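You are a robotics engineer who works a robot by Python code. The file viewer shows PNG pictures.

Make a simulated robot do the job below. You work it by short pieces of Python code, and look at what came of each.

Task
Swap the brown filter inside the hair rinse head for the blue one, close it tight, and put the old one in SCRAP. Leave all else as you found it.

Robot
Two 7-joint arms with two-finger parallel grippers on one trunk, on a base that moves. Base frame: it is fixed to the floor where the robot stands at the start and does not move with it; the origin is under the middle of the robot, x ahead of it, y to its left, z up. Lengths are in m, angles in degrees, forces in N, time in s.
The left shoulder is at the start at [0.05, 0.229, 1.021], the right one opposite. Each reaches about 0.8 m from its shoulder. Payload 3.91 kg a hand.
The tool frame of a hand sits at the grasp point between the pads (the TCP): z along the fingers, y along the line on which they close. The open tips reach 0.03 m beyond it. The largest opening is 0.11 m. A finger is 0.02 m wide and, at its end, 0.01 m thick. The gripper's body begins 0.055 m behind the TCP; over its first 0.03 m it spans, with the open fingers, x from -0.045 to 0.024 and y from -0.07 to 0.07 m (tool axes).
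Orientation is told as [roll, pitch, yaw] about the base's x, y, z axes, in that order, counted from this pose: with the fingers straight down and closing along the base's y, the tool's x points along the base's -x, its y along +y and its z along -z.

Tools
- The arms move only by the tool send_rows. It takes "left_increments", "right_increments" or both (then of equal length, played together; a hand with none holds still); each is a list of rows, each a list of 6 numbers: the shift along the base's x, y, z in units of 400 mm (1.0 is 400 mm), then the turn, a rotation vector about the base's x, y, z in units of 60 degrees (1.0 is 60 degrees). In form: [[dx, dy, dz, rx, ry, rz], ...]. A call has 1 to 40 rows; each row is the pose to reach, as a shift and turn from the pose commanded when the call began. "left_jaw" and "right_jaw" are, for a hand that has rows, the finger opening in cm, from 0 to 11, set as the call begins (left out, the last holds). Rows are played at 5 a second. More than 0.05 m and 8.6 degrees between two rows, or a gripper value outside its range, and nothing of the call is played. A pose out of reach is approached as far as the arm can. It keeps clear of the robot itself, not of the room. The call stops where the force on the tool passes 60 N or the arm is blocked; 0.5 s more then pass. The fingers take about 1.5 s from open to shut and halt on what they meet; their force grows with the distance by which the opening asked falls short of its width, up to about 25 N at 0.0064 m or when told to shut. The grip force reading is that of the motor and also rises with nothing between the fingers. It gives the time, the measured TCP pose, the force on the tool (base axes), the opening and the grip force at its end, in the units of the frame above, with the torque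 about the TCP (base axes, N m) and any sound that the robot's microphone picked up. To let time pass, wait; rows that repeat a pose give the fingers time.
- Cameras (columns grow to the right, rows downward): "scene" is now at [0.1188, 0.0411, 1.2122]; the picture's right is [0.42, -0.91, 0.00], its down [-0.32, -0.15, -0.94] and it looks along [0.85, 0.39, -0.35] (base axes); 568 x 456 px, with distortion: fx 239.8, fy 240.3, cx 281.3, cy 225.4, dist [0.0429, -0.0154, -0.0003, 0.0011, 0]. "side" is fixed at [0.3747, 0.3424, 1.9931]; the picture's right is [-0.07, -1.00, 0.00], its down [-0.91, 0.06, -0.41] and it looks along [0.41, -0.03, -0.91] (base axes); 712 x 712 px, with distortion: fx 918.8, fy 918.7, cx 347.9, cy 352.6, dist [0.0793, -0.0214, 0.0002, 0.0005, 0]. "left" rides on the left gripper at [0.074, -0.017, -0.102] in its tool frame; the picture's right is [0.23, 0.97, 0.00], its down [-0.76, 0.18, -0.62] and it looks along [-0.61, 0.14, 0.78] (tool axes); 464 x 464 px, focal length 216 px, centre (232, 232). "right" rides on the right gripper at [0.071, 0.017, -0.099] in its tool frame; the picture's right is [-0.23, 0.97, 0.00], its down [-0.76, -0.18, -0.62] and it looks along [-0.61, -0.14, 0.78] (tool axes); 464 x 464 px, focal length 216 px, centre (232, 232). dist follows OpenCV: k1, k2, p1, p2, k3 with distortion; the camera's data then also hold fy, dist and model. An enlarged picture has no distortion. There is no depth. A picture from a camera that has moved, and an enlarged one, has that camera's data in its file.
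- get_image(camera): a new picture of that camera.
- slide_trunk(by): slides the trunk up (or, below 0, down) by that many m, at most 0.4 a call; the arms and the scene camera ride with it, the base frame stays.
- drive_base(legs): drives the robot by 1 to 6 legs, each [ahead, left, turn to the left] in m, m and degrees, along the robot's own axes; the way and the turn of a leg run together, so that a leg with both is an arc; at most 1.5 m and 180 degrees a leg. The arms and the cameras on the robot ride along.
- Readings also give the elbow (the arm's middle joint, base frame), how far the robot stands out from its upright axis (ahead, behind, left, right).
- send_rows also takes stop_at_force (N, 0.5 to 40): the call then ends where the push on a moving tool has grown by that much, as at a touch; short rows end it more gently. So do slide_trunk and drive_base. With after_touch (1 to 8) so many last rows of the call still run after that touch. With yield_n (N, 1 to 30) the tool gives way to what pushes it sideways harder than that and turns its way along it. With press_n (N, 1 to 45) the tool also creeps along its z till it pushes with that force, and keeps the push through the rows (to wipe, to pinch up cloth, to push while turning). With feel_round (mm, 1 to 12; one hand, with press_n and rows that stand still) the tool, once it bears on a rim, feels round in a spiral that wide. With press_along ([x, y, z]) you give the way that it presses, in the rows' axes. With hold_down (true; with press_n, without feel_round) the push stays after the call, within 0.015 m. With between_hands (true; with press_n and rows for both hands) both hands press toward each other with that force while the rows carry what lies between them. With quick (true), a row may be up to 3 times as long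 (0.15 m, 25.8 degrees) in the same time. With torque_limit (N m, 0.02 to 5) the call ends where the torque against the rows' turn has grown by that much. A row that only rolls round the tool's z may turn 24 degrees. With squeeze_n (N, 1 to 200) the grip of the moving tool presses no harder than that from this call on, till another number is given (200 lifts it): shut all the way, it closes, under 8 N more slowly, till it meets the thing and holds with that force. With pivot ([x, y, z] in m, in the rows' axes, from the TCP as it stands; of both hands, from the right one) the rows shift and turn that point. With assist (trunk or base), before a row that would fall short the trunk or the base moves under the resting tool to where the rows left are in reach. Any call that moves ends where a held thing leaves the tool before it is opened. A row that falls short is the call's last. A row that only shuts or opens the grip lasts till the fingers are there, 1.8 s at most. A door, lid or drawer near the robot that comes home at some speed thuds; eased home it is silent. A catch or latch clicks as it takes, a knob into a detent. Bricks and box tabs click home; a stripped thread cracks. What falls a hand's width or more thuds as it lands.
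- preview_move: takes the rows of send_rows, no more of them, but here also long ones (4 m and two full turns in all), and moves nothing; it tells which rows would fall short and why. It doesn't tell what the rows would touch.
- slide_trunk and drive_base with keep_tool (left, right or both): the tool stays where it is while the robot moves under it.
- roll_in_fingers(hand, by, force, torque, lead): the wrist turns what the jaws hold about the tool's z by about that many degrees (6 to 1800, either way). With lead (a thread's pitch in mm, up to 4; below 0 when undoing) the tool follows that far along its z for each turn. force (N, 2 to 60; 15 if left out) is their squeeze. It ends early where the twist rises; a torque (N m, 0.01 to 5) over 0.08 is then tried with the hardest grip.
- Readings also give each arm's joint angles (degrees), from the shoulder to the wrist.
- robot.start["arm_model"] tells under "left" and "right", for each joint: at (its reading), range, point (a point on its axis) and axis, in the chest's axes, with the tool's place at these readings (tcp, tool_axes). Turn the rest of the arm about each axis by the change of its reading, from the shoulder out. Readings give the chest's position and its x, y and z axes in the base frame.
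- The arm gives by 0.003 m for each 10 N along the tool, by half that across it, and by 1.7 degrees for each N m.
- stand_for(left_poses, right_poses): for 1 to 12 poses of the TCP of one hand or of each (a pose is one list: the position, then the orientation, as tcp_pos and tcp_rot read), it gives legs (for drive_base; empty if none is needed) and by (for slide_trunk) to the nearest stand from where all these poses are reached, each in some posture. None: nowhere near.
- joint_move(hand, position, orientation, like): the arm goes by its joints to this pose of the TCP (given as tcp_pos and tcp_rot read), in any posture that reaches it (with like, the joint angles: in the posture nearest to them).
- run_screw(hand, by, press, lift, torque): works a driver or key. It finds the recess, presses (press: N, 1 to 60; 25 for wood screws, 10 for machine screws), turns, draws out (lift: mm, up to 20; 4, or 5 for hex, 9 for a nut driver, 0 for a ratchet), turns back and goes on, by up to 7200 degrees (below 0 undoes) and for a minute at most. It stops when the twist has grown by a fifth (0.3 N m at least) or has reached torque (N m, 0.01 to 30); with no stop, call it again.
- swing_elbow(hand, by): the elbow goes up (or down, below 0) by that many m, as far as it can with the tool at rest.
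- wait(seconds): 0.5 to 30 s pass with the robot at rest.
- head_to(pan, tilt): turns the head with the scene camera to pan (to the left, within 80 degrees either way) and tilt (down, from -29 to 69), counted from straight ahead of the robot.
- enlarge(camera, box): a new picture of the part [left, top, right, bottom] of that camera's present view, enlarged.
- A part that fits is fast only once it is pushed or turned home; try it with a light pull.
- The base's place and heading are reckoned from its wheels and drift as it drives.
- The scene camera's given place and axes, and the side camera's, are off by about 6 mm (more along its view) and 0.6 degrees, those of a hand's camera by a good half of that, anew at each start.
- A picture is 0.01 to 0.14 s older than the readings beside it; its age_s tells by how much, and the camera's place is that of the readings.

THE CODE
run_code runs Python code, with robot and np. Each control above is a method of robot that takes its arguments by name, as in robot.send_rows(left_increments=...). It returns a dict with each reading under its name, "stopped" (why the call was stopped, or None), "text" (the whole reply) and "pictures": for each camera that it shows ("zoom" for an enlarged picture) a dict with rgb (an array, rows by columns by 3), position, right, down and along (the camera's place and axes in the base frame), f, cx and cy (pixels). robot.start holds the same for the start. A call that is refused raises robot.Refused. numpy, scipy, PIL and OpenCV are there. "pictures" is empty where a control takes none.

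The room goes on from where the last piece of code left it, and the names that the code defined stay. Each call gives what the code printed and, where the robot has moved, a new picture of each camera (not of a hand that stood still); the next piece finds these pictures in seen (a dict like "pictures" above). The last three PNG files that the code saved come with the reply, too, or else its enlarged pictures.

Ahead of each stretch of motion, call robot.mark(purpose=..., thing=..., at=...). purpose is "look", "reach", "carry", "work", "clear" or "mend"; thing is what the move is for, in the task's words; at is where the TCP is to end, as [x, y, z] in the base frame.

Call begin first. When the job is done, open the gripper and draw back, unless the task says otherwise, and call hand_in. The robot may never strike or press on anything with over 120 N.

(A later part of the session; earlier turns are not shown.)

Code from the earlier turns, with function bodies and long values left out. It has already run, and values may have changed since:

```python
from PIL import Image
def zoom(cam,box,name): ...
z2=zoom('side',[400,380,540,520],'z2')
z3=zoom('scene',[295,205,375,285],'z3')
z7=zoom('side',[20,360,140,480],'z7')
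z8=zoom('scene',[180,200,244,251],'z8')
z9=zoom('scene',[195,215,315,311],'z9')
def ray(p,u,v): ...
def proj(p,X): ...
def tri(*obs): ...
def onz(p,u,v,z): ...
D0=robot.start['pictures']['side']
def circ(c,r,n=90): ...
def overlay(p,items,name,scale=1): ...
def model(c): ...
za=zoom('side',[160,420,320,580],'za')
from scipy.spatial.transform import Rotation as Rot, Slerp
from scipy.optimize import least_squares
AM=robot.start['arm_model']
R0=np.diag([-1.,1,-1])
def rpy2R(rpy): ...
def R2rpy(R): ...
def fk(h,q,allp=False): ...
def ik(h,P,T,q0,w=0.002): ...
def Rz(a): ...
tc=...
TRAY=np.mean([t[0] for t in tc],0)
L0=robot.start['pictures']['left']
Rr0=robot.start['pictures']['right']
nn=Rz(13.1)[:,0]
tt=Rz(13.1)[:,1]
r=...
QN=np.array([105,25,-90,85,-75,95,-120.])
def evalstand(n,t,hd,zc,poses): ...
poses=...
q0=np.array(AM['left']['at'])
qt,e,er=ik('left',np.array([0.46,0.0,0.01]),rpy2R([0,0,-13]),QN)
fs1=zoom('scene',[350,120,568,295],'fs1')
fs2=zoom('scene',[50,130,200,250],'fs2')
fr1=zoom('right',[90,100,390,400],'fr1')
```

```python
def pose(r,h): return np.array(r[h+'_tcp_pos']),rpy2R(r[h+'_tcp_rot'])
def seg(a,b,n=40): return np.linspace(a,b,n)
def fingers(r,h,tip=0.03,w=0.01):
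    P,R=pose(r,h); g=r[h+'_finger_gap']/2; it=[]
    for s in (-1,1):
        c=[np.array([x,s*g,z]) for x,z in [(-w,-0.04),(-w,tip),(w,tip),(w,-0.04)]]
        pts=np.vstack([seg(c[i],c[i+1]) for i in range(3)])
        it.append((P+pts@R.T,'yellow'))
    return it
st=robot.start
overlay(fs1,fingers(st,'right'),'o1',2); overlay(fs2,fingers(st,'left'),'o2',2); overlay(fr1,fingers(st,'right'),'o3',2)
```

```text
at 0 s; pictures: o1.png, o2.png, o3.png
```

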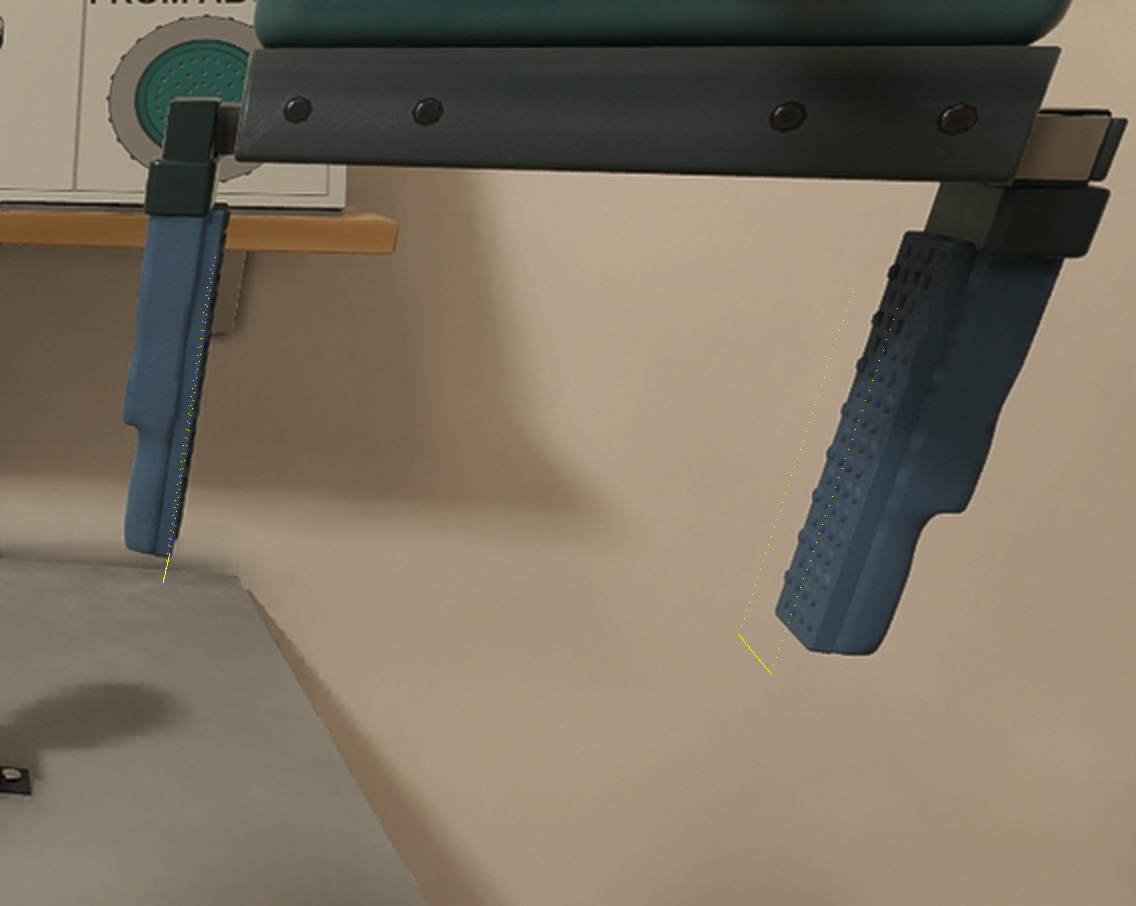

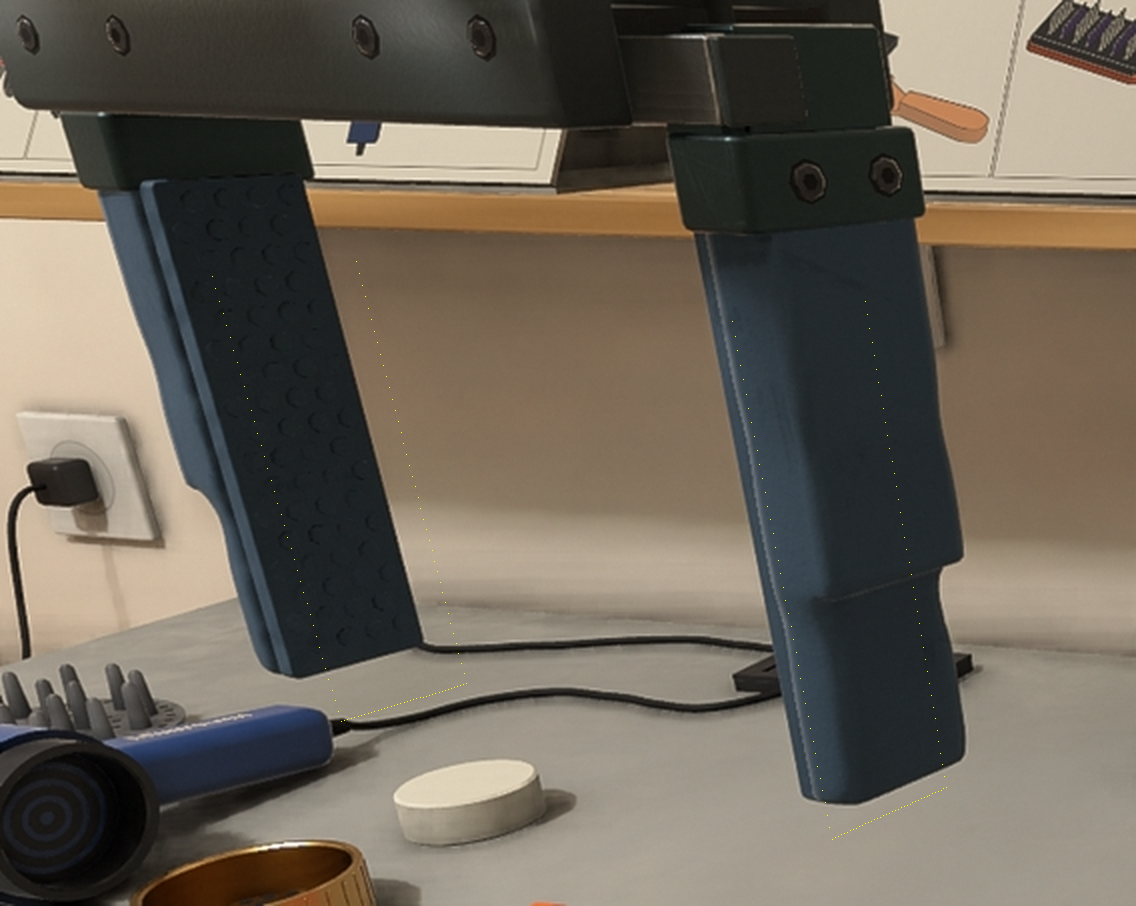

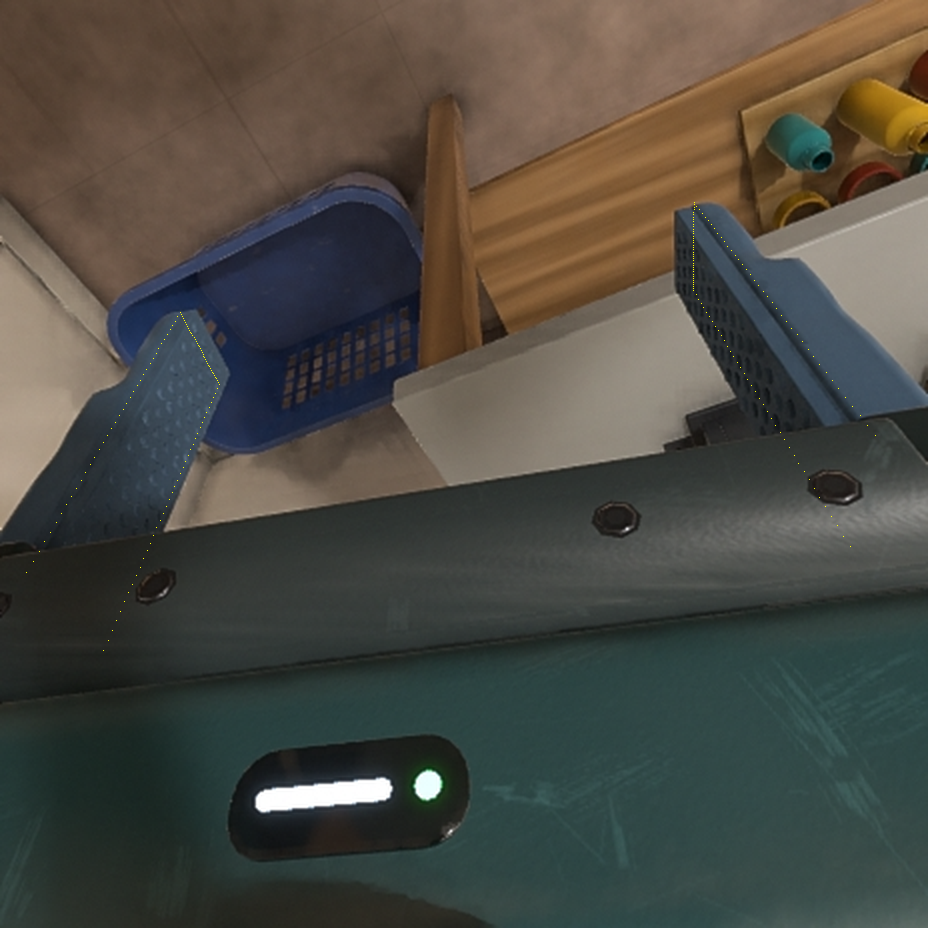

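```python
def show(r,hands=('left','right')):
    print('clock',r['clock'],'stopped',r['stopped'])
    for h in hands:
        if h+'_tcp_pos' in r: print(h,r[h+'_tcp_pos'],r[h+'_tcp_rot'],'F',r[h+'_force'],'M',r[h+'_moment'],'gap',r[h+'_finger_gap'],r[h+'_gripper_force'],'q',r[h+'_joint angles'])
robot.mark(purpose='reach',thing='hair rinse head',at=[0.648,0.194,1.214])
r=robot.slide_trunk(by=0.08); show(r)
r=robot.drive_base(legs=[[0.252,0.08,13]]); print(r['text']); rA=r
```

```text
clock 1.5 stopped None
left [0.2844, 0.3043, 1.2175] [-0.1, 0.0, 0.0] F [0.1, -0.4, 0.8] M [0.03, 0.03, -0.02] gap 0.1101 0.1 q [3.2, 127.9, 36.3, 107.5, -39.2, 107.7, -142.2]
right [0.4158, -0.0067, 1.2128] [0.0, 0.0, -0.1] F [0.1, -0.4, 0.2] M [-0.01, -0.01, 0.02] gap 0.1098 0.0 q [121.6, 8.2, -77.3, 69.5, -64.1, 115.1, -109.2]
clock: 3.7
left_tcp_pos: [0.4524, 0.4688, 1.2166]
left_tcp_rot: [0.0, 0.0, 12.7]
left_force: [-0.1, -0.2, -0.5]
left_moment: [0.02, -0.01, 0.0]
left_finger_gap: 0.1101
left_gripper_force: 0.0
left_joint angles: [3.2, 128.0, 36.4, 107.4, -39.1, 107.7, -142.2]
left_elbow: [0.1903, 0.574, 1.3019]
right_tcp_pos: [0.6485, 0.1944, 1.212]
right_tcp_rot: [0.0, -0.1, 12.8]
right_force: [-0.3, 0.8, 0.0]
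right_moment: [0.05, -0.04, 0.01]
right_finger_gap: 0.1098
right_gripper_force: 0.0
right_joint angles: [121.7, 8.2, -77.3, 69.5, -64.1, 115.1, -109.2]
right_elbow: [0.6014, -0.0696, 1.2678]
trunk travel left (down, up): [-0.321, 0.182]
robot x, y, heading: [0.239, 0.1085, 12.7]
stands out: [0.462, 0.295, 0.541, 0.321]
chest position: [0.242, 0.1085, 1.1013]
chest axes: [[0.9749, 0.2227, -0.0003], [-0.2227, 0.9749, -0.0001], [0.0002, 0.0002, 1.0]]
head pan, tilt: [24.6, 20.7]
at 4 s; pictures: scene, right, left, side
```

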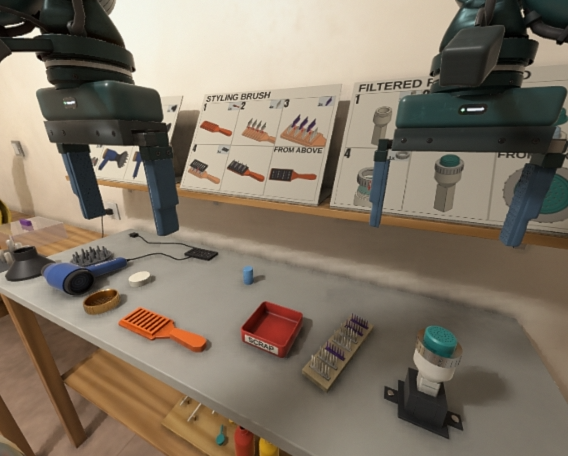

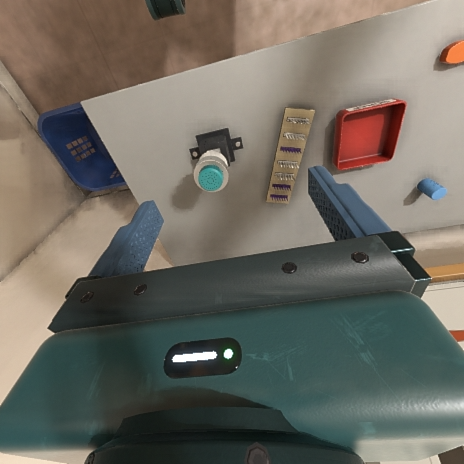

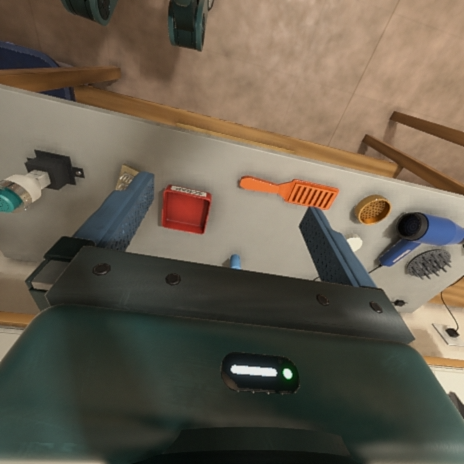

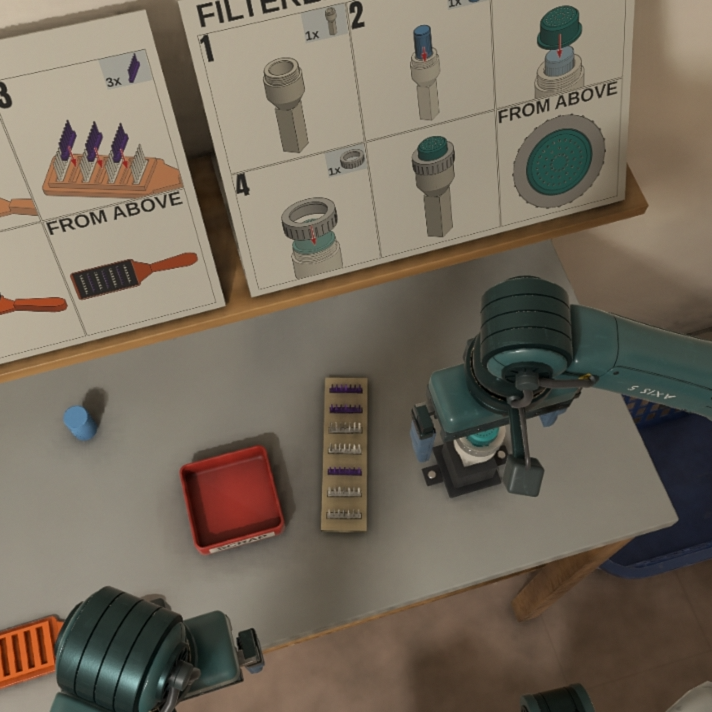

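```python
def zoomat(cam,X,half,name=None,scale=1):
    p=robot.get_image(camera=cam)['pictures'][cam]
    u,v=proj(p,np.array(X))[0]; H,W=p['rgb'].shape[:2]
    hw=half; hh=half*H/W
    u=min(max(u,hw),W-hw); v=min(max(v,hh),H-hh)
    rr=robot.enlarge(camera=cam,box=[int(round(u-hw)),int(round(v-hh)),int(round(u+hw)),int(round(v+hh))])
    z=rr['pictures']['zoom']; z['cam']=cam
    if name:
        im=Image.fromarray(z['rgb']); 
        if scale!=1: im=im.resize((int(im.width*scale),int(im.height*scale)),Image.LANCZOS)
        im.save(name+'.png')
    return z
a_s=zoomat('scene',[0.722,0.165,0.94],80,'a_s',2)
a_r=zoomat('right',[0.722,0.165,0.94],42,'a_r',2)
a_l=zoomat('left',[0.722,0.165,0.94],48,'a_l',2)
```

```text
at 4 s; pictures: a_s.png, a_r.png, a_l.png
```

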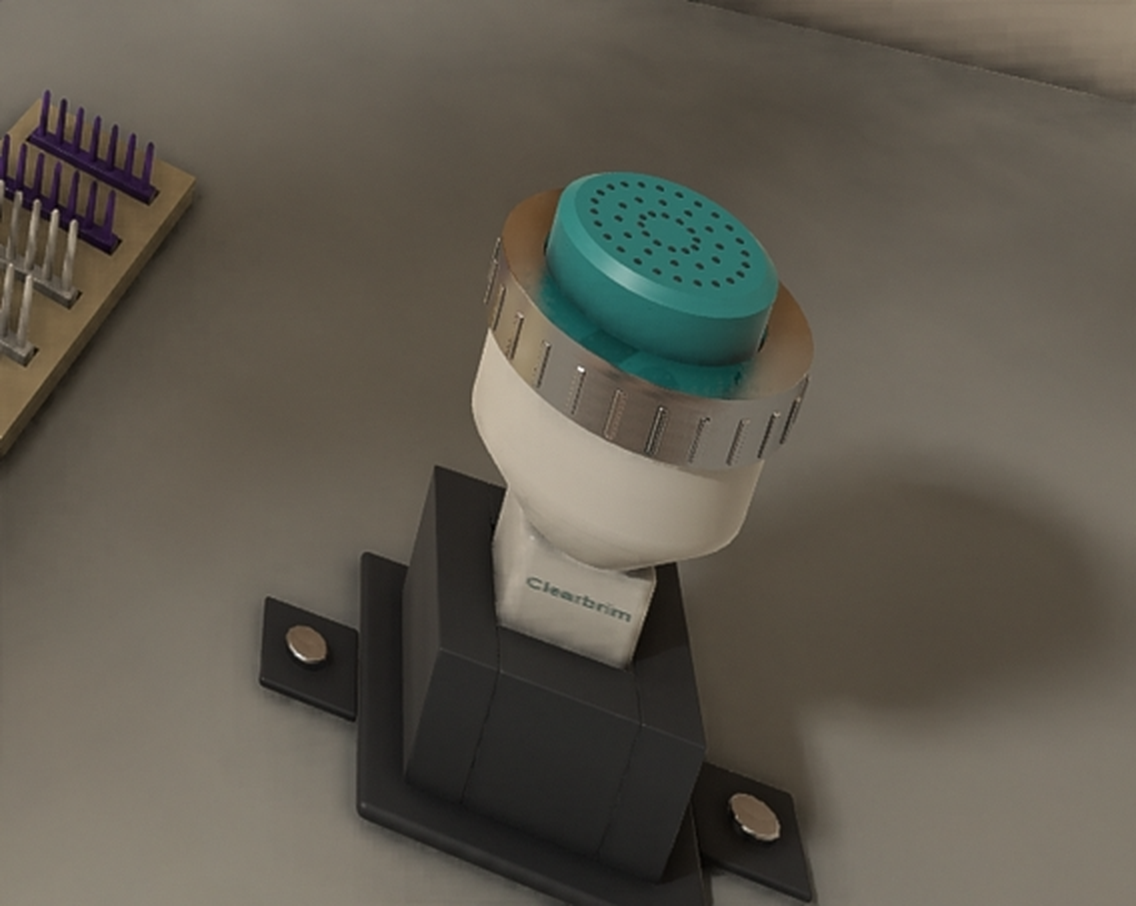

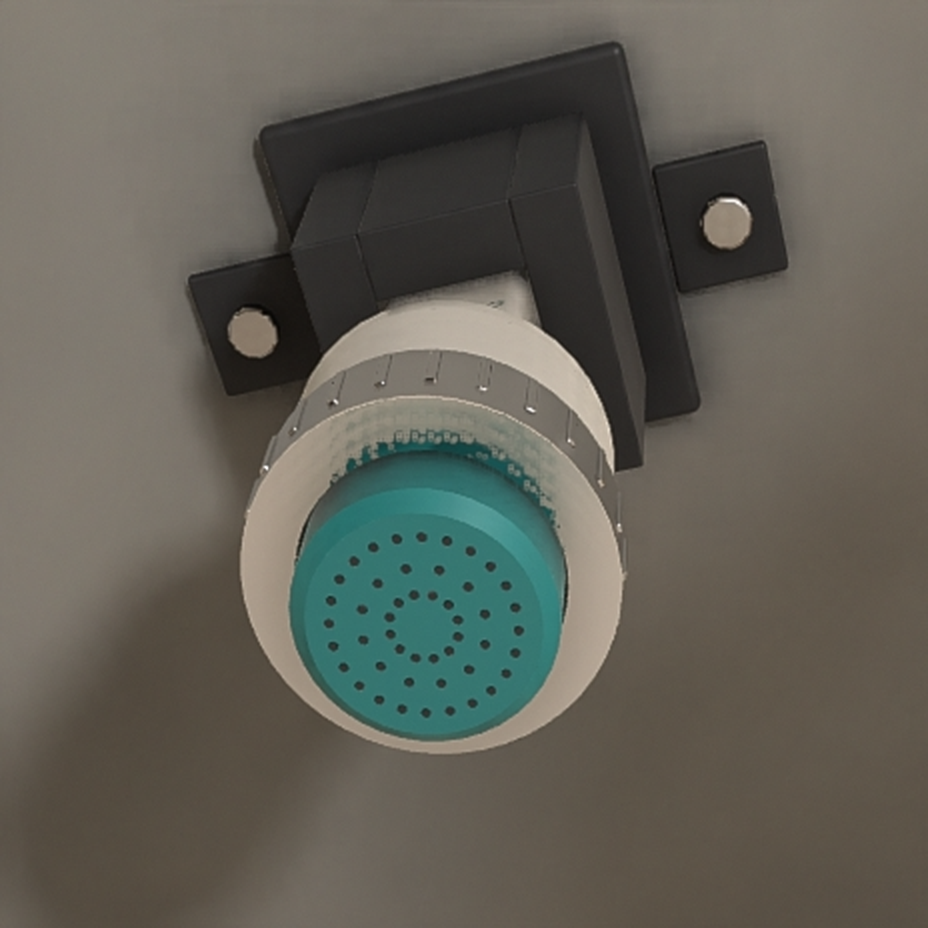

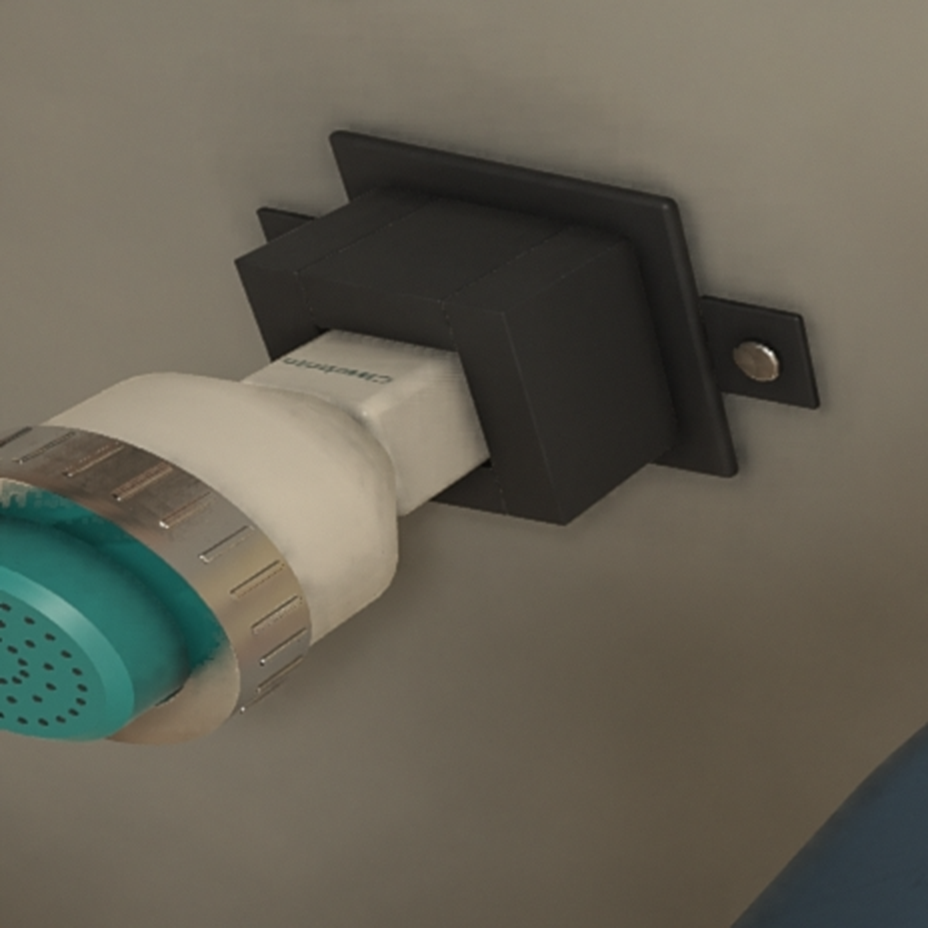

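```python
b_s=zoomat('scene',[0.803,0.656,0.88],44,'b_s',2)
b_r=zoomat('right',[0.803,0.656,0.88],32,'b_r',2)
b_l=zoomat('left',[0.803,0.656,0.88],36,'b_l',2)
```

```text
at 4 s; pictures: b_s.png, b_r.png, b_l.png
```

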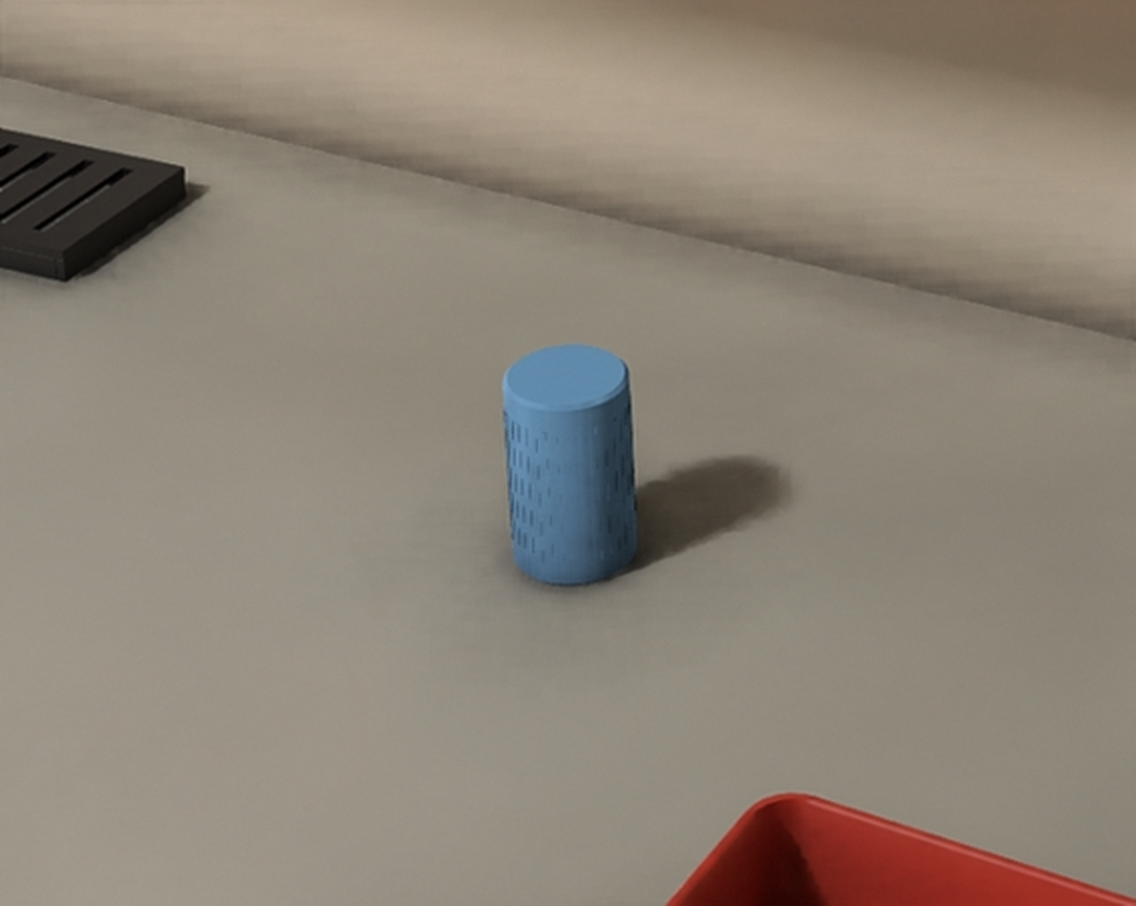

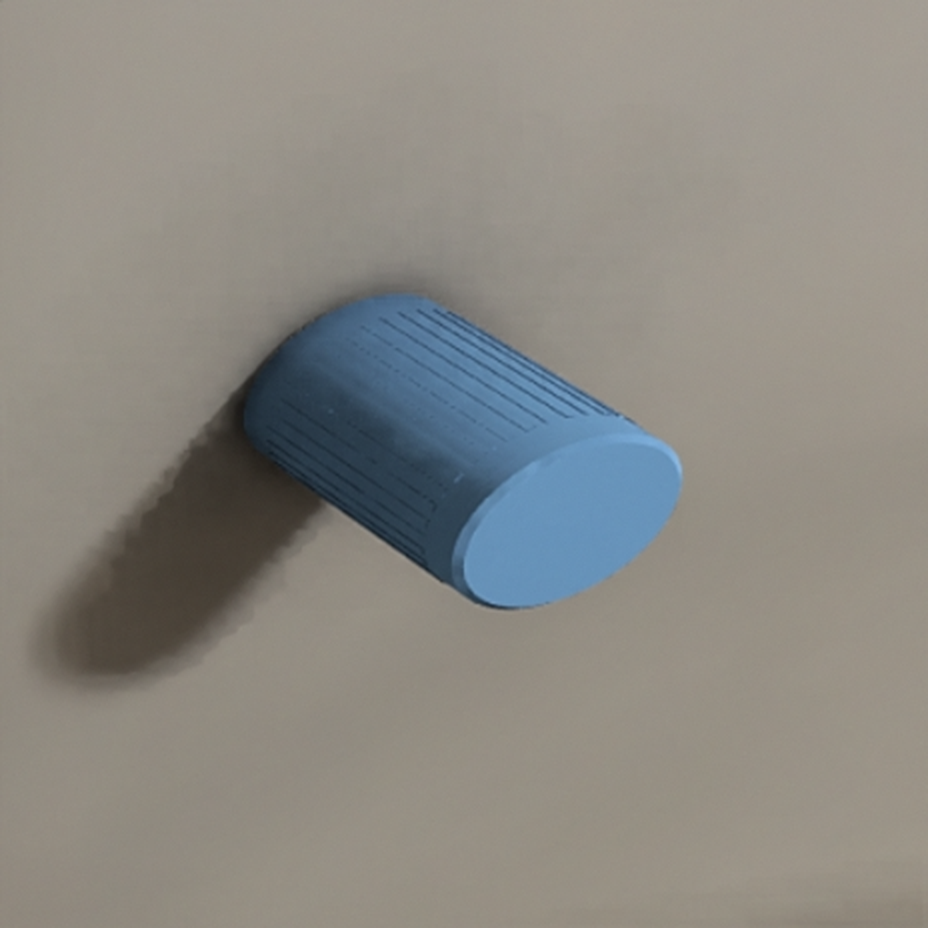

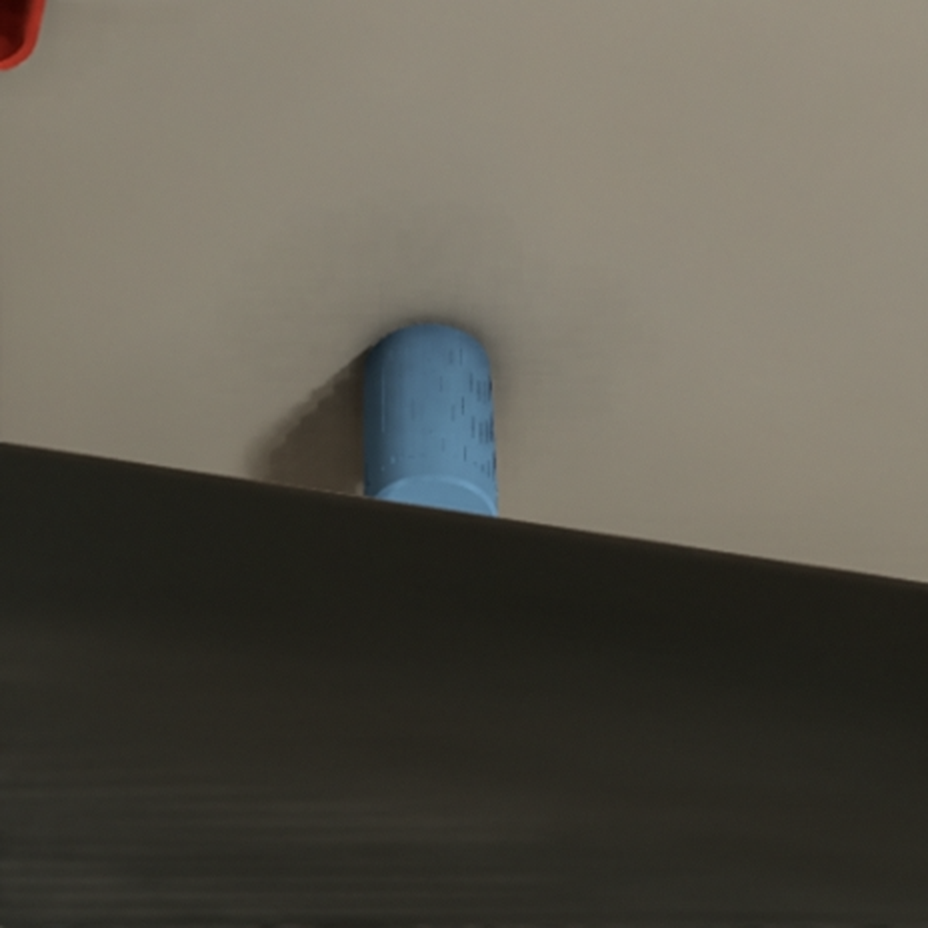

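```python
def zoom2(cam,box,name,scale=2):
    z=robot.enlarge(camera=cam,box=box)['pictures']['zoom']; z['cam']=cam
    im=Image.fromarray(z['rgb']); im.resize((int(im.width*scale),int(im.height*scale)),Image.LANCZOS).save(name+'.png'); return z
gr1=zoom2('right',[60,180,190,310],'t1',1.5); gr2=zoom2('right',[265,155,395,285],'t2',1.5)
gl1=zoom2('left',[70,165,200,295],'t3',1.5); gl2=zoom2('left',[275,195,405,325],'t4',1.5)
def hcat(names,out):
    ims=[Image.open(n+'.png') for n in names]; W=sum(i.width for i in ims); H=max(i.height for i in ims)
    o=Image.new('RGB',(W,H)); x=0
    for i in ims: o.paste(i,(x,0)); x+=i.width
    import os
    for n in names: os.remove(n+'.png')
    o.save(out+'.png')
hcat(['t1','t2'],'gr'); hcat(['t3','t4'],'gl')
```

```text
at 4 s; pictures: gr.png, gl.png
```

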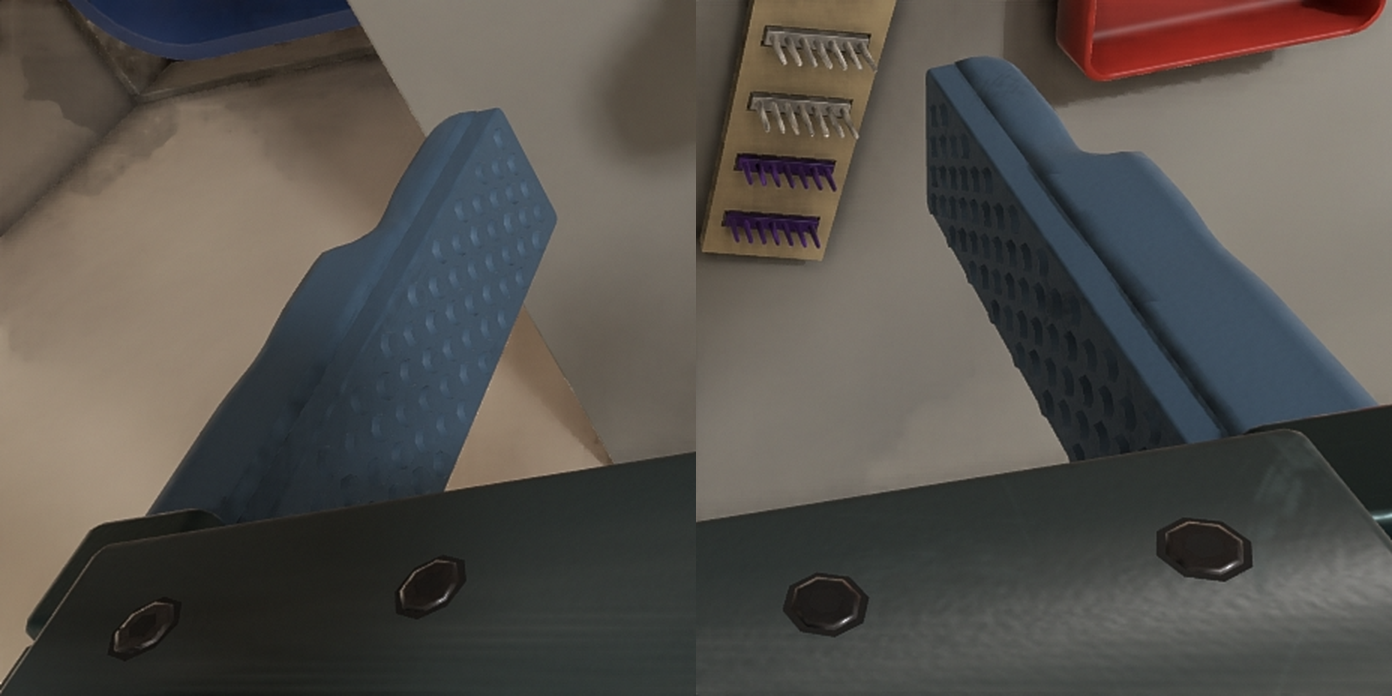

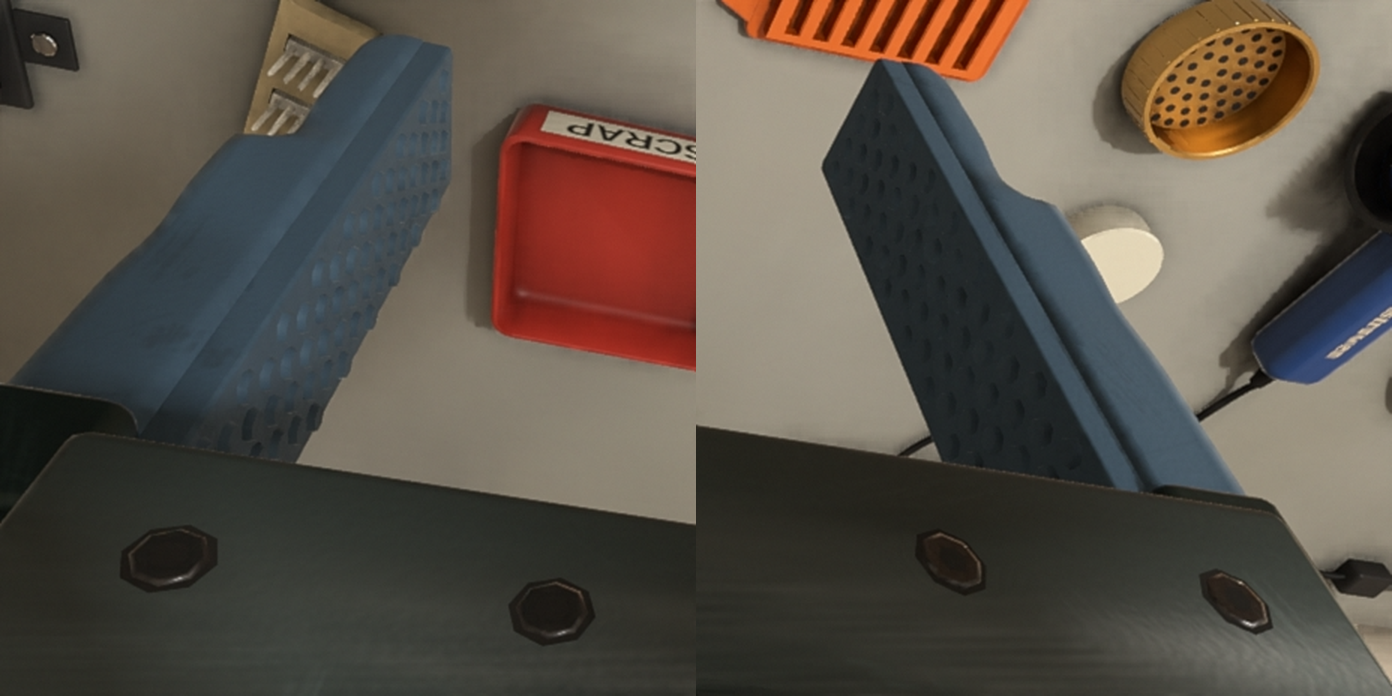

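```python
OBS=[]; EP={'0':robot.start,'A':rA}
def add(p,cam,ep,scale,**f):
    for k,(u,v) in f.items(): OBS.append((p,cam,ep,k,(u+.5)/scale-.5,(v+.5)/scale-.5,1.5/scale if scale>1 else 1.0))
add(z2,'side','0',1,cap=(421,224),boltL=(162,481),boltR=(516,378),blkL=(298,500),blkR=(497,442))
add(z3,'scene','0',2,cap=(570,130),boltL=(330,687),boltR=(717,728),blkL=(424,585),blkR=(646,607),blkLB=(433,493))
add(z7,'side','0',1,blue=(328,334)); add(z8,'scene','0',1,blue=(269,174))
add(a_s,'scene','A',2,cap=(668,232),boltL=(306,643),boltR=(756,816),blkL=(438,648),blkR=(705,745),blkLB=(436,465))
add(a_r,'right','A',2,cap=(424,627),boltL=(727,224),boltR=(252,333),blkL=(577,182),blkR=(292,250),blkLB=(642,465))
add(a_l,'left','A',2,boltL=(755,362),blkL=(502,311),blkR=(234,260),blkLB=(565,525))
add(b_s,'scene','A',2,blue=(566,375)); add(b_r,'right','A',2,blue=(573,523))
# gripper features: g<hand>_<name>; screws s0..s3 from -y to +y; pad corners: m/p = -y/+y finger, n/f = +x/-x of tool
add(fs1,'scene','0',2,gr_s3=(298,110),gr_s2=(428,111),gr_s1=(788,117),gr_s0=(957,119),gr_mf=(775,614),gr_mn=(811,653),gr_pn=(169,558))
add(fs2,'scene','0',2,gl_s3=(27,35),gl_s2=(118,35),gl_s1=(365,37),gl_s0=(481,37),gl_pn=(297,679),gl_pf=(421,646))
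add(gr1,'right','A',1.5,gr_s0=(144,629),gr_s1=(430,587),gr_mn=(499,106),gr_mf=(558,217))
add(gr2,'right','A',1.5,gr_s2=(826-696,604),gr_s3=(1204-696,549),gr_pn=(926-696,68),gr_pf=(927-696,209))
add(gl1,'left','A',1.5,gl_s0=(169,558),gl_s1=(552,611),gl_mn=(452,46),gl_mf=(451,183))
add(gl2,'left','A',1.5,gl_s2=(951-696,562),gl_s3=(1235-696,601),gl_pn=(879-696,57),gl_pf=(821-696,167))
CAMS=['scene','side','left','right']
G0=np.array([0.012,-0.068,0.03,0.055,0.03,0.01,0.0]); GS=np.array([.02,.02,.02,.02,.003,.002,.0007])
def gfeat(G,name,gap):
    sx,sz,y1,y2,tip,w,dg=G
    if name[0]=='s': return np.array([sx,[-y2,-y1,y1,y2][int(name[1])],sz])
    return np.array([w if name[1]=='n' else -w,(gap/2+dg)*(1 if name[0]=='p' else -1),tip])
def camfix(p,e):
    R=np.array([p['right'],p['down'],p['along']],float).T
    U,_,Vt=np.linalg.svd(R); R=U@Vt
    return np.array(p['position'])+R@e[:3],R@Rot.from_rotvec(e[3:]).as_matrix()
W0={}
def solve(verbose=True):
    global CE,G,WP,NU
    wn=sorted({o[3] for o in OBS if o[3][:3] not in('gr_','gl_')})
    for n in wn:
        if n not in W0: W0[n]=tri(*[(o[0],o[4],o[5]) for o in OBS if o[3]==n])[0]
    nk=set()
    for o in OBS:
        if o[1]!='side': nk.add((o[2],o[1]))
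        if o[3][:3] in('gr_','gl_'): nk.add((o[2],'right' if o[3][1]=='r' else 'left'))
    nk=sorted(nk)
    sig=np.r_[np.concatenate([[a,a,a*2,b,b,b] for a,b in[(.005,.008),(.005,.008),(.003,.005),(.003,.005)]]),GS,[.005,.005,.01],np.tile([.0005]*3+[.001]*3,len(nk)),np.full(3*len(wn),.1)]
    def unp(x):
        x=x*sig; ce={c:x[6*i:6*i+6] for i,c in enumerate(CAMS)}; g=G0+x[24:31]; od=x[31:34]
        nu={k:x[34+6*i:40+6*i] for i,k in enumerate(nk)}; b=34+6*len(nk)
        return ce,g,od,nu,{n:W0[n]+x[b+3*i:b+3*i+3] for i,n in enumerate(wn)}
    def res(x):
        ce,g,od,nu,wp=unp(x); out=[]
        nR={k:Rot.from_rotvec(v[3:]).as_matrix() for k,v in nu.items()}
        for p,cam,ep,k,u,v,s in OBS:
            c,R=camfix(p,ce[cam])
            if cam!='side':
                piv=c if cam=='scene' else np.array(EP[ep][cam+'_tcp_pos'])
                c=piv+nR[ep,cam]@(c-piv)+nu[ep,cam][:3]; R=nR[ep,cam]@R
            if k[:3] in('gr_','gl_'):
                h='right' if k[1]=='r' else 'left'; P,T=pose(EP[ep],h)
                X=P+nu[ep,h][:3]+nR[ep,h]@T@gfeat(g,k[3:],EP[ep][h+'_finger_gap'])
            else:
                X=wp[k]
                if ep=='0' and cam!='side': X=X+np.array([od[0]-od[2]*X[1],od[1]+od[2]*X[0],0])
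            q=R.T@(X-c)
            out+=[(p['f']*q[0]/q[2]+p['cx']-u)/s,(p['f']*q[1]/q[2]+p['cy']-v)/s]
        out.append((wp['boltL'][2]-wp['boltR'][2])/.0002)
        return np.r_[out,x]
    s=least_squares(res,np.zeros(len(sig)),loss='soft_l1',f_scale=2,max_nfev=15)
    CE,G,od,NU,WP=unp(s.x); sd=np.sqrt(np.diag(np.linalg.inv(s.jac.T@s.jac)))*sig
    if verbose:
        for c in CAMS: print(c,CE[c][:3]*1000,np.degrees(CE[c][3:]))
        print('G',G,sd[24:31],'odo',od)
        b=34+6*len(nk)
        for i,n in enumerate(wn): print(n,WP[n],sd[b+3*i:b+3*i+3])
        rr=s.fun[:2*len(OBS)].reshape(-1,2); print('rms',np.sqrt((rr**2).mean()),[(o[1],o[2],o[3],np.round(e,1)) for o,e in zip(OBS,rr) if np.abs(e).max()>2])
        print({k:np.round(v[:3]*1000,1) for k,v in NU.items()})
def fixed(p,cam=None):
    cam=cam or p['cam']; c,R=camfix(p,CE[cam]); q=dict(p); q.update(position=c,right=R[:,0],down=R[:,1],along=R[:,2]); return q
import time; t=time.time(); solve(); print(time.time()-t)
```

```text
scene [0.4324 4.0593 9.7298] [-0.1623  0.025  -0.0088]
side [ 0.5315  0.2738 -0.0874] [-0.044   0.0932  0.0088]
left [ 1.177  -0.799  -1.0162] [0.0345 0.0146 0.0255]
right [-0.0554  1.5222 -4.4549] [-0.044   0.0156 -0.0011]
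G [ 0.0227 -0.0618  0.0244  0.044   0.0296  0.0099 -0.    ] [0.0004 0.002  0.0003 0.0005 0.002  0.0002 0.0004] odo [-0.      0.0001  0.0003]
blkL [0.6907 0.1826 0.899 ] [0.0014 0.0009 0.003 ]
blkLB [0.7396 0.1933 0.8988] [0.0016 0.0009 0.0031]
blkR [0.702  0.1332 0.8987] [0.0015 0.001  0.0031]
blue [0.8063 0.6556 0.8951] [0.0027 0.0028 0.0038]
boltL [0.7109 0.2093 0.8543] [0.0016 0.0009 0.0033]
boltR [0.7311 0.1173 0.8542] [0.0017 0.0012 0.0033]
cap [0.721  0.1633 1.0053] [0.0014 0.0009 0.0027]
rms 7.036504592628109 [('side', '0', 'cap', array([-0. ,  2.4])), ('side', '0', 'boltR', array([-0.5,  2.7])), ('side', '0', 'blkR', array([-2.3, -0.1])), ('side', '0', 'blue', array([ 1.2, -3.4])), ('scene', '0', 'blue', array([-0. ,  2.8])), ('right', 'A', 'cap', array([0.2, 3.6])), ('right', 'A', 'boltR', array([-2.2,  2.3])), ('right', 'A', 'blkR', array([-2.7,  2.5])), ('left', 'A', 'boltL', array([  3.6, -12.2])), ('left', 'A', 'blkL', array([  1.4, -11.8])), ('left', 'A', 'blkR', array([ -0. , -14.6])), ('left', 'A', 'blkLB', array([ -0. , -12.8])), ('right', 'A', 'blue', array([27.4, -0.6])), ('scene', '0', 'gr_s3', array([9. , 8.2])), ('scene', '0', 'gr_s2', array([5.3, 8.8])), ('scene', '0', 'gr_s1', array([0.1, 8.6])), ('scene', '0', 'gr_s0', array([-5.4,  8.9])), ('scene', '0', 'gr_mf', array([ 2.2, -1.2])), ('scene', '0', 'gr_mn', array([ 2.1, -0.9])), ('scene', '0', 'gr_pn', array([6.3, 1.4])), ('scene', '0', 'gl_s3', array([ 3.5, 18.8])), ('scene', '0', 'gl_s2', array([-0.1, 19.6])), ('scene', '0', 'gl_s1', array([-4.2, 20.3])), ('scene', '0', 'gl_s0', array([-8.7, 21.2])), ('scene', '0', 'gl_pn', array([-5.2,  5.6])), ('scene', '0', 'gl_pf', array([-0.5,  2.9])), ('right', 'A', 'gr_s0', array([-25.4,   9.6])), ('right', 'A', 'gr_s1', array([-23.7,   8.1])), ('right',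 'A', 'gr_mn', array([-13.1,   0.3])), ('right', 'A', 'gr_mf', array([-9.9,  5.4])), ('right', 'A', 'gr_s3', array([ 5.9, -2.2])), ('right', 'A', 'gr_pn', array([ 4.1, -8.5])), ('right', 'A', 'gr_pf', array([ 4.6, -5.3])), ('left', 'A', 'gl_s0', array([ 8.7, -1.8])), ('left', 'A', 'gl_mn', array([-0.7, -6.3])), ('left', 'A', 'gl_mf', array([-1.3, -3.9])), ('left', 'A', 'gl_s2', array([2.2, 4.2])), ('left', 'A', 'gl_s3', array([-1.4,  5.7])), ('left', 'A', 'gl_pn', array([8.3, 0.2])), ('left', 'A', 'gl_pf', array([5.6, 3.1]))]
{('0', 'left'): array([-0.,  0.,  0.]), ('0', 'right'): array([ 0., -0.,  0.]), ('0', 'scene'): array([ 0., -0., -0.]), ('A', 'left'): array([-0., -0., -0.]), ('A', 'right'): array([0., 0., 0.]), ('A', 'scene'): array([ 0.,  0., -0.])}
2.2148215770721436
at 4 s; pictures: none, as the robot has not moved
```

```python
import scipy.optimize as so
def least_squares(f,x0,**k):
    if k.get('loss')=='soft_l1' and k.get('max_nfev')==15:
        return so.least_squares(f,x0,method='lm')
    return so.least_squares(f,x0,**k)
t=time.time(); solve(); print(time.time()-t)
```

```text
scene [0.3284 6.5098 8.0756] [ 0.0476  0.0571 -0.1658]
side [2.4901 2.3284 7.9947] [-0.0629  0.1144 -0.1225]
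left [ 1.373  -0.1456 -5.2729] [0.2889 0.1036 0.5352]
right [ -1.1435   1.2722 -11.4733] [-0.283   0.1704 -0.4249]
G [ 0.0233 -0.0638  0.0251  0.0458  0.0304  0.0098  0.0009] [0.0002 0.0019 0.0001 0.0001 0.0019 0.0001 0.0001] odo [ 0.0008 -0.0005  0.0019]
blkL [0.6893 0.1812 0.8995] [0.001  0.0006 0.0025]
blkLB [0.7386 0.1921 0.8993] [0.0012 0.0006 0.0026]
blkR [0.7007 0.1318 0.8994] [0.0011 0.0007 0.0025]
blue [0.8005 0.6493 0.9   ] [0.0016 0.0018 0.0028]
boltL [0.7094 0.2079 0.8552] [0.0011 0.0006 0.0026]
boltR [0.7301 0.116  0.8552] [0.0012 0.0008 0.0026]
cap [0.7197 0.1621 1.006 ] [0.0009 0.0006 0.0023]
rms 0.5335619275114156 [('right', 'A', 'gr_pf', array([-0.1, -2.1]))]
{('0', 'left'): array([-0.1, -0.1,  0.1]), ('0', 'right'): array([ 0. ,  0. , -0.2]), ('0', 'scene'): array([0.1, 0.1, 0.1]), ('A', 'left'): array([0.1, 0. , 0.1]), ('A', 'right'): array([-0. ,  0.1,  0.1]), ('A', 'scene'): array([-0.1, -0.1, -0.2])}
1.2395684719085693
at 4 s; pictures: none, as the robot has not moved
```

```python
LAST={}
def upd(r):
    for k,v in r.items():
        if k!='pictures': LAST[k]=v
    return r
upd(rA)
def path_rows(h,wps,v=0.2,w=38,blend=0.04,nmin=3,hold=0,base=None):
    """wps: list of (pos, rpy or None); smooth path with rounded corners, eased"""
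    P0,T0=base or pose(LAST,h)
    Ps=[P0];Ts=[T0]
    for p,o in wps:
        Ps.append(np.array(p,float)); Ts.append(Ts[-1] if o is None else (np.array(o) if np.ndim(o)==2 else rpy2R(o)))
    d=[max(np.linalg.norm(Ps[i+1]-Ps[i])/v,np.degrees(Rot.from_matrix(Ts[i+1]@Ts[i].T).magnitude())/w,1e-4) for i in range(len(wps))]
    tk=np.r_[0,np.cumsum(d)]; sl=Slerp(tk,Rot.from_matrix(Ts)); Ps=np.array(Ps)
    lin=lambda t:np.array([np.interp(t,tk,Ps[:,j]) for j in range(3)])
    def pos(t):
        for i in range(1,len(tk)-1):
            b=min(blend/v,d[i-1]/2,d[i]/2)
            if abs(t-tk[i])<b:
                s=(t-tk[i]+b)/(2*b); return (1-s)**2*lin(tk[i]-b)+2*s*(1-s)*Ps[i]+s*s*lin(tk[i]+b)
        return lin(t)
    n=max(nmin,int(np.ceil(tk[-1]*5+2.0)))
    sp=np.array([min(1,(i+1)/3,(n-i)/3) for i in range(n)]); ts=np.minimum(np.cumsum(sp)/sp.sum()*tk[-1],tk[-1])
    rows=[list(map(float,np.r_[(pos(t)-P0)/0.4,np.degrees(Rot.from_matrix(sl(t).as_matrix()@T0.T).as_rotvec())/60])) for t in ts]
    return rows+[rows[-1]]*hold
def go(h,wps,jaw=None,v=0.2,w=38,blend=0.04,hold=0,nmin=3,pre=False,**k):
    rows=path_rows(h,wps,v,w,blend,nmin,hold); a={h+'_increments':rows}
    if pre: print(len(rows),robot.preview_move(**a)['text']); return
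    if jaw is not None: a[h+'_jaw']=jaw
    r=upd(robot.send_rows(**a,**k)); show(r,(h,)); extra(r); return r
def rel(h,d,**k):
    P,_=pose(LAST,h); return go(h,[(P+np.array(d),None)],**k)
def extra(r):
    for l in r['text'].split('\n'):
        if not l.startswith(('left_tcp','right_tcp','left_force:','right_force:','left_moment','right_moment','left_finger','right_finger','left_gripper','right_gripper','left_joint','right_joint','left_elbow','right_elbow','clock','trunk travel','robot x','stands out','chest axes','head pan')): print('  |',l)
def jaw(h,cm,**k):
    r=upd(robot.send_rows(**{h+'_increments':[[0]*6],h+'_jaw':cm},**k)); show(r,(h,)); extra(r); return r
HX,HY=0.7197,0.1621
wp=[([HX,HY,1.09],[0,0,-60]),([HX,HY,1.05],[0,0,-77])]
go('right',wp,pre=True)
robot.mark(purpose='reach',thing='ring of the hair rinse head',at=[HX,HY,1.005])
rB=go('right',wp,jaw=7.5); EP['B']=dict(LAST)
c_s=zoomat('scene',[HX,HY,1.0],110,'c_s',2)
c_r=zoomat('right',[HX,HY,0.96],100,'c_r',2)
```

```text
14 every row is in reach
clock 6.9 stopped None
right [0.7216, 0.1627, 1.0503] [-0.2, 0.0, -76.9] F [-0.1, 0.4, 0.7] M [-0.03, 0.02, 0.02] gap 0.075 0.1 q [121.8, 17.0, -110.0, 82.7, -58.6, 85.4, -31.3]
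  | right joints allow a turn about the tool's z of: [220.0, -140.0]
  | chest position: [0.2423, 0.1086, 1.1009]
at 7 s; pictures: scene, right, side, c_s.png, c_r.png
```

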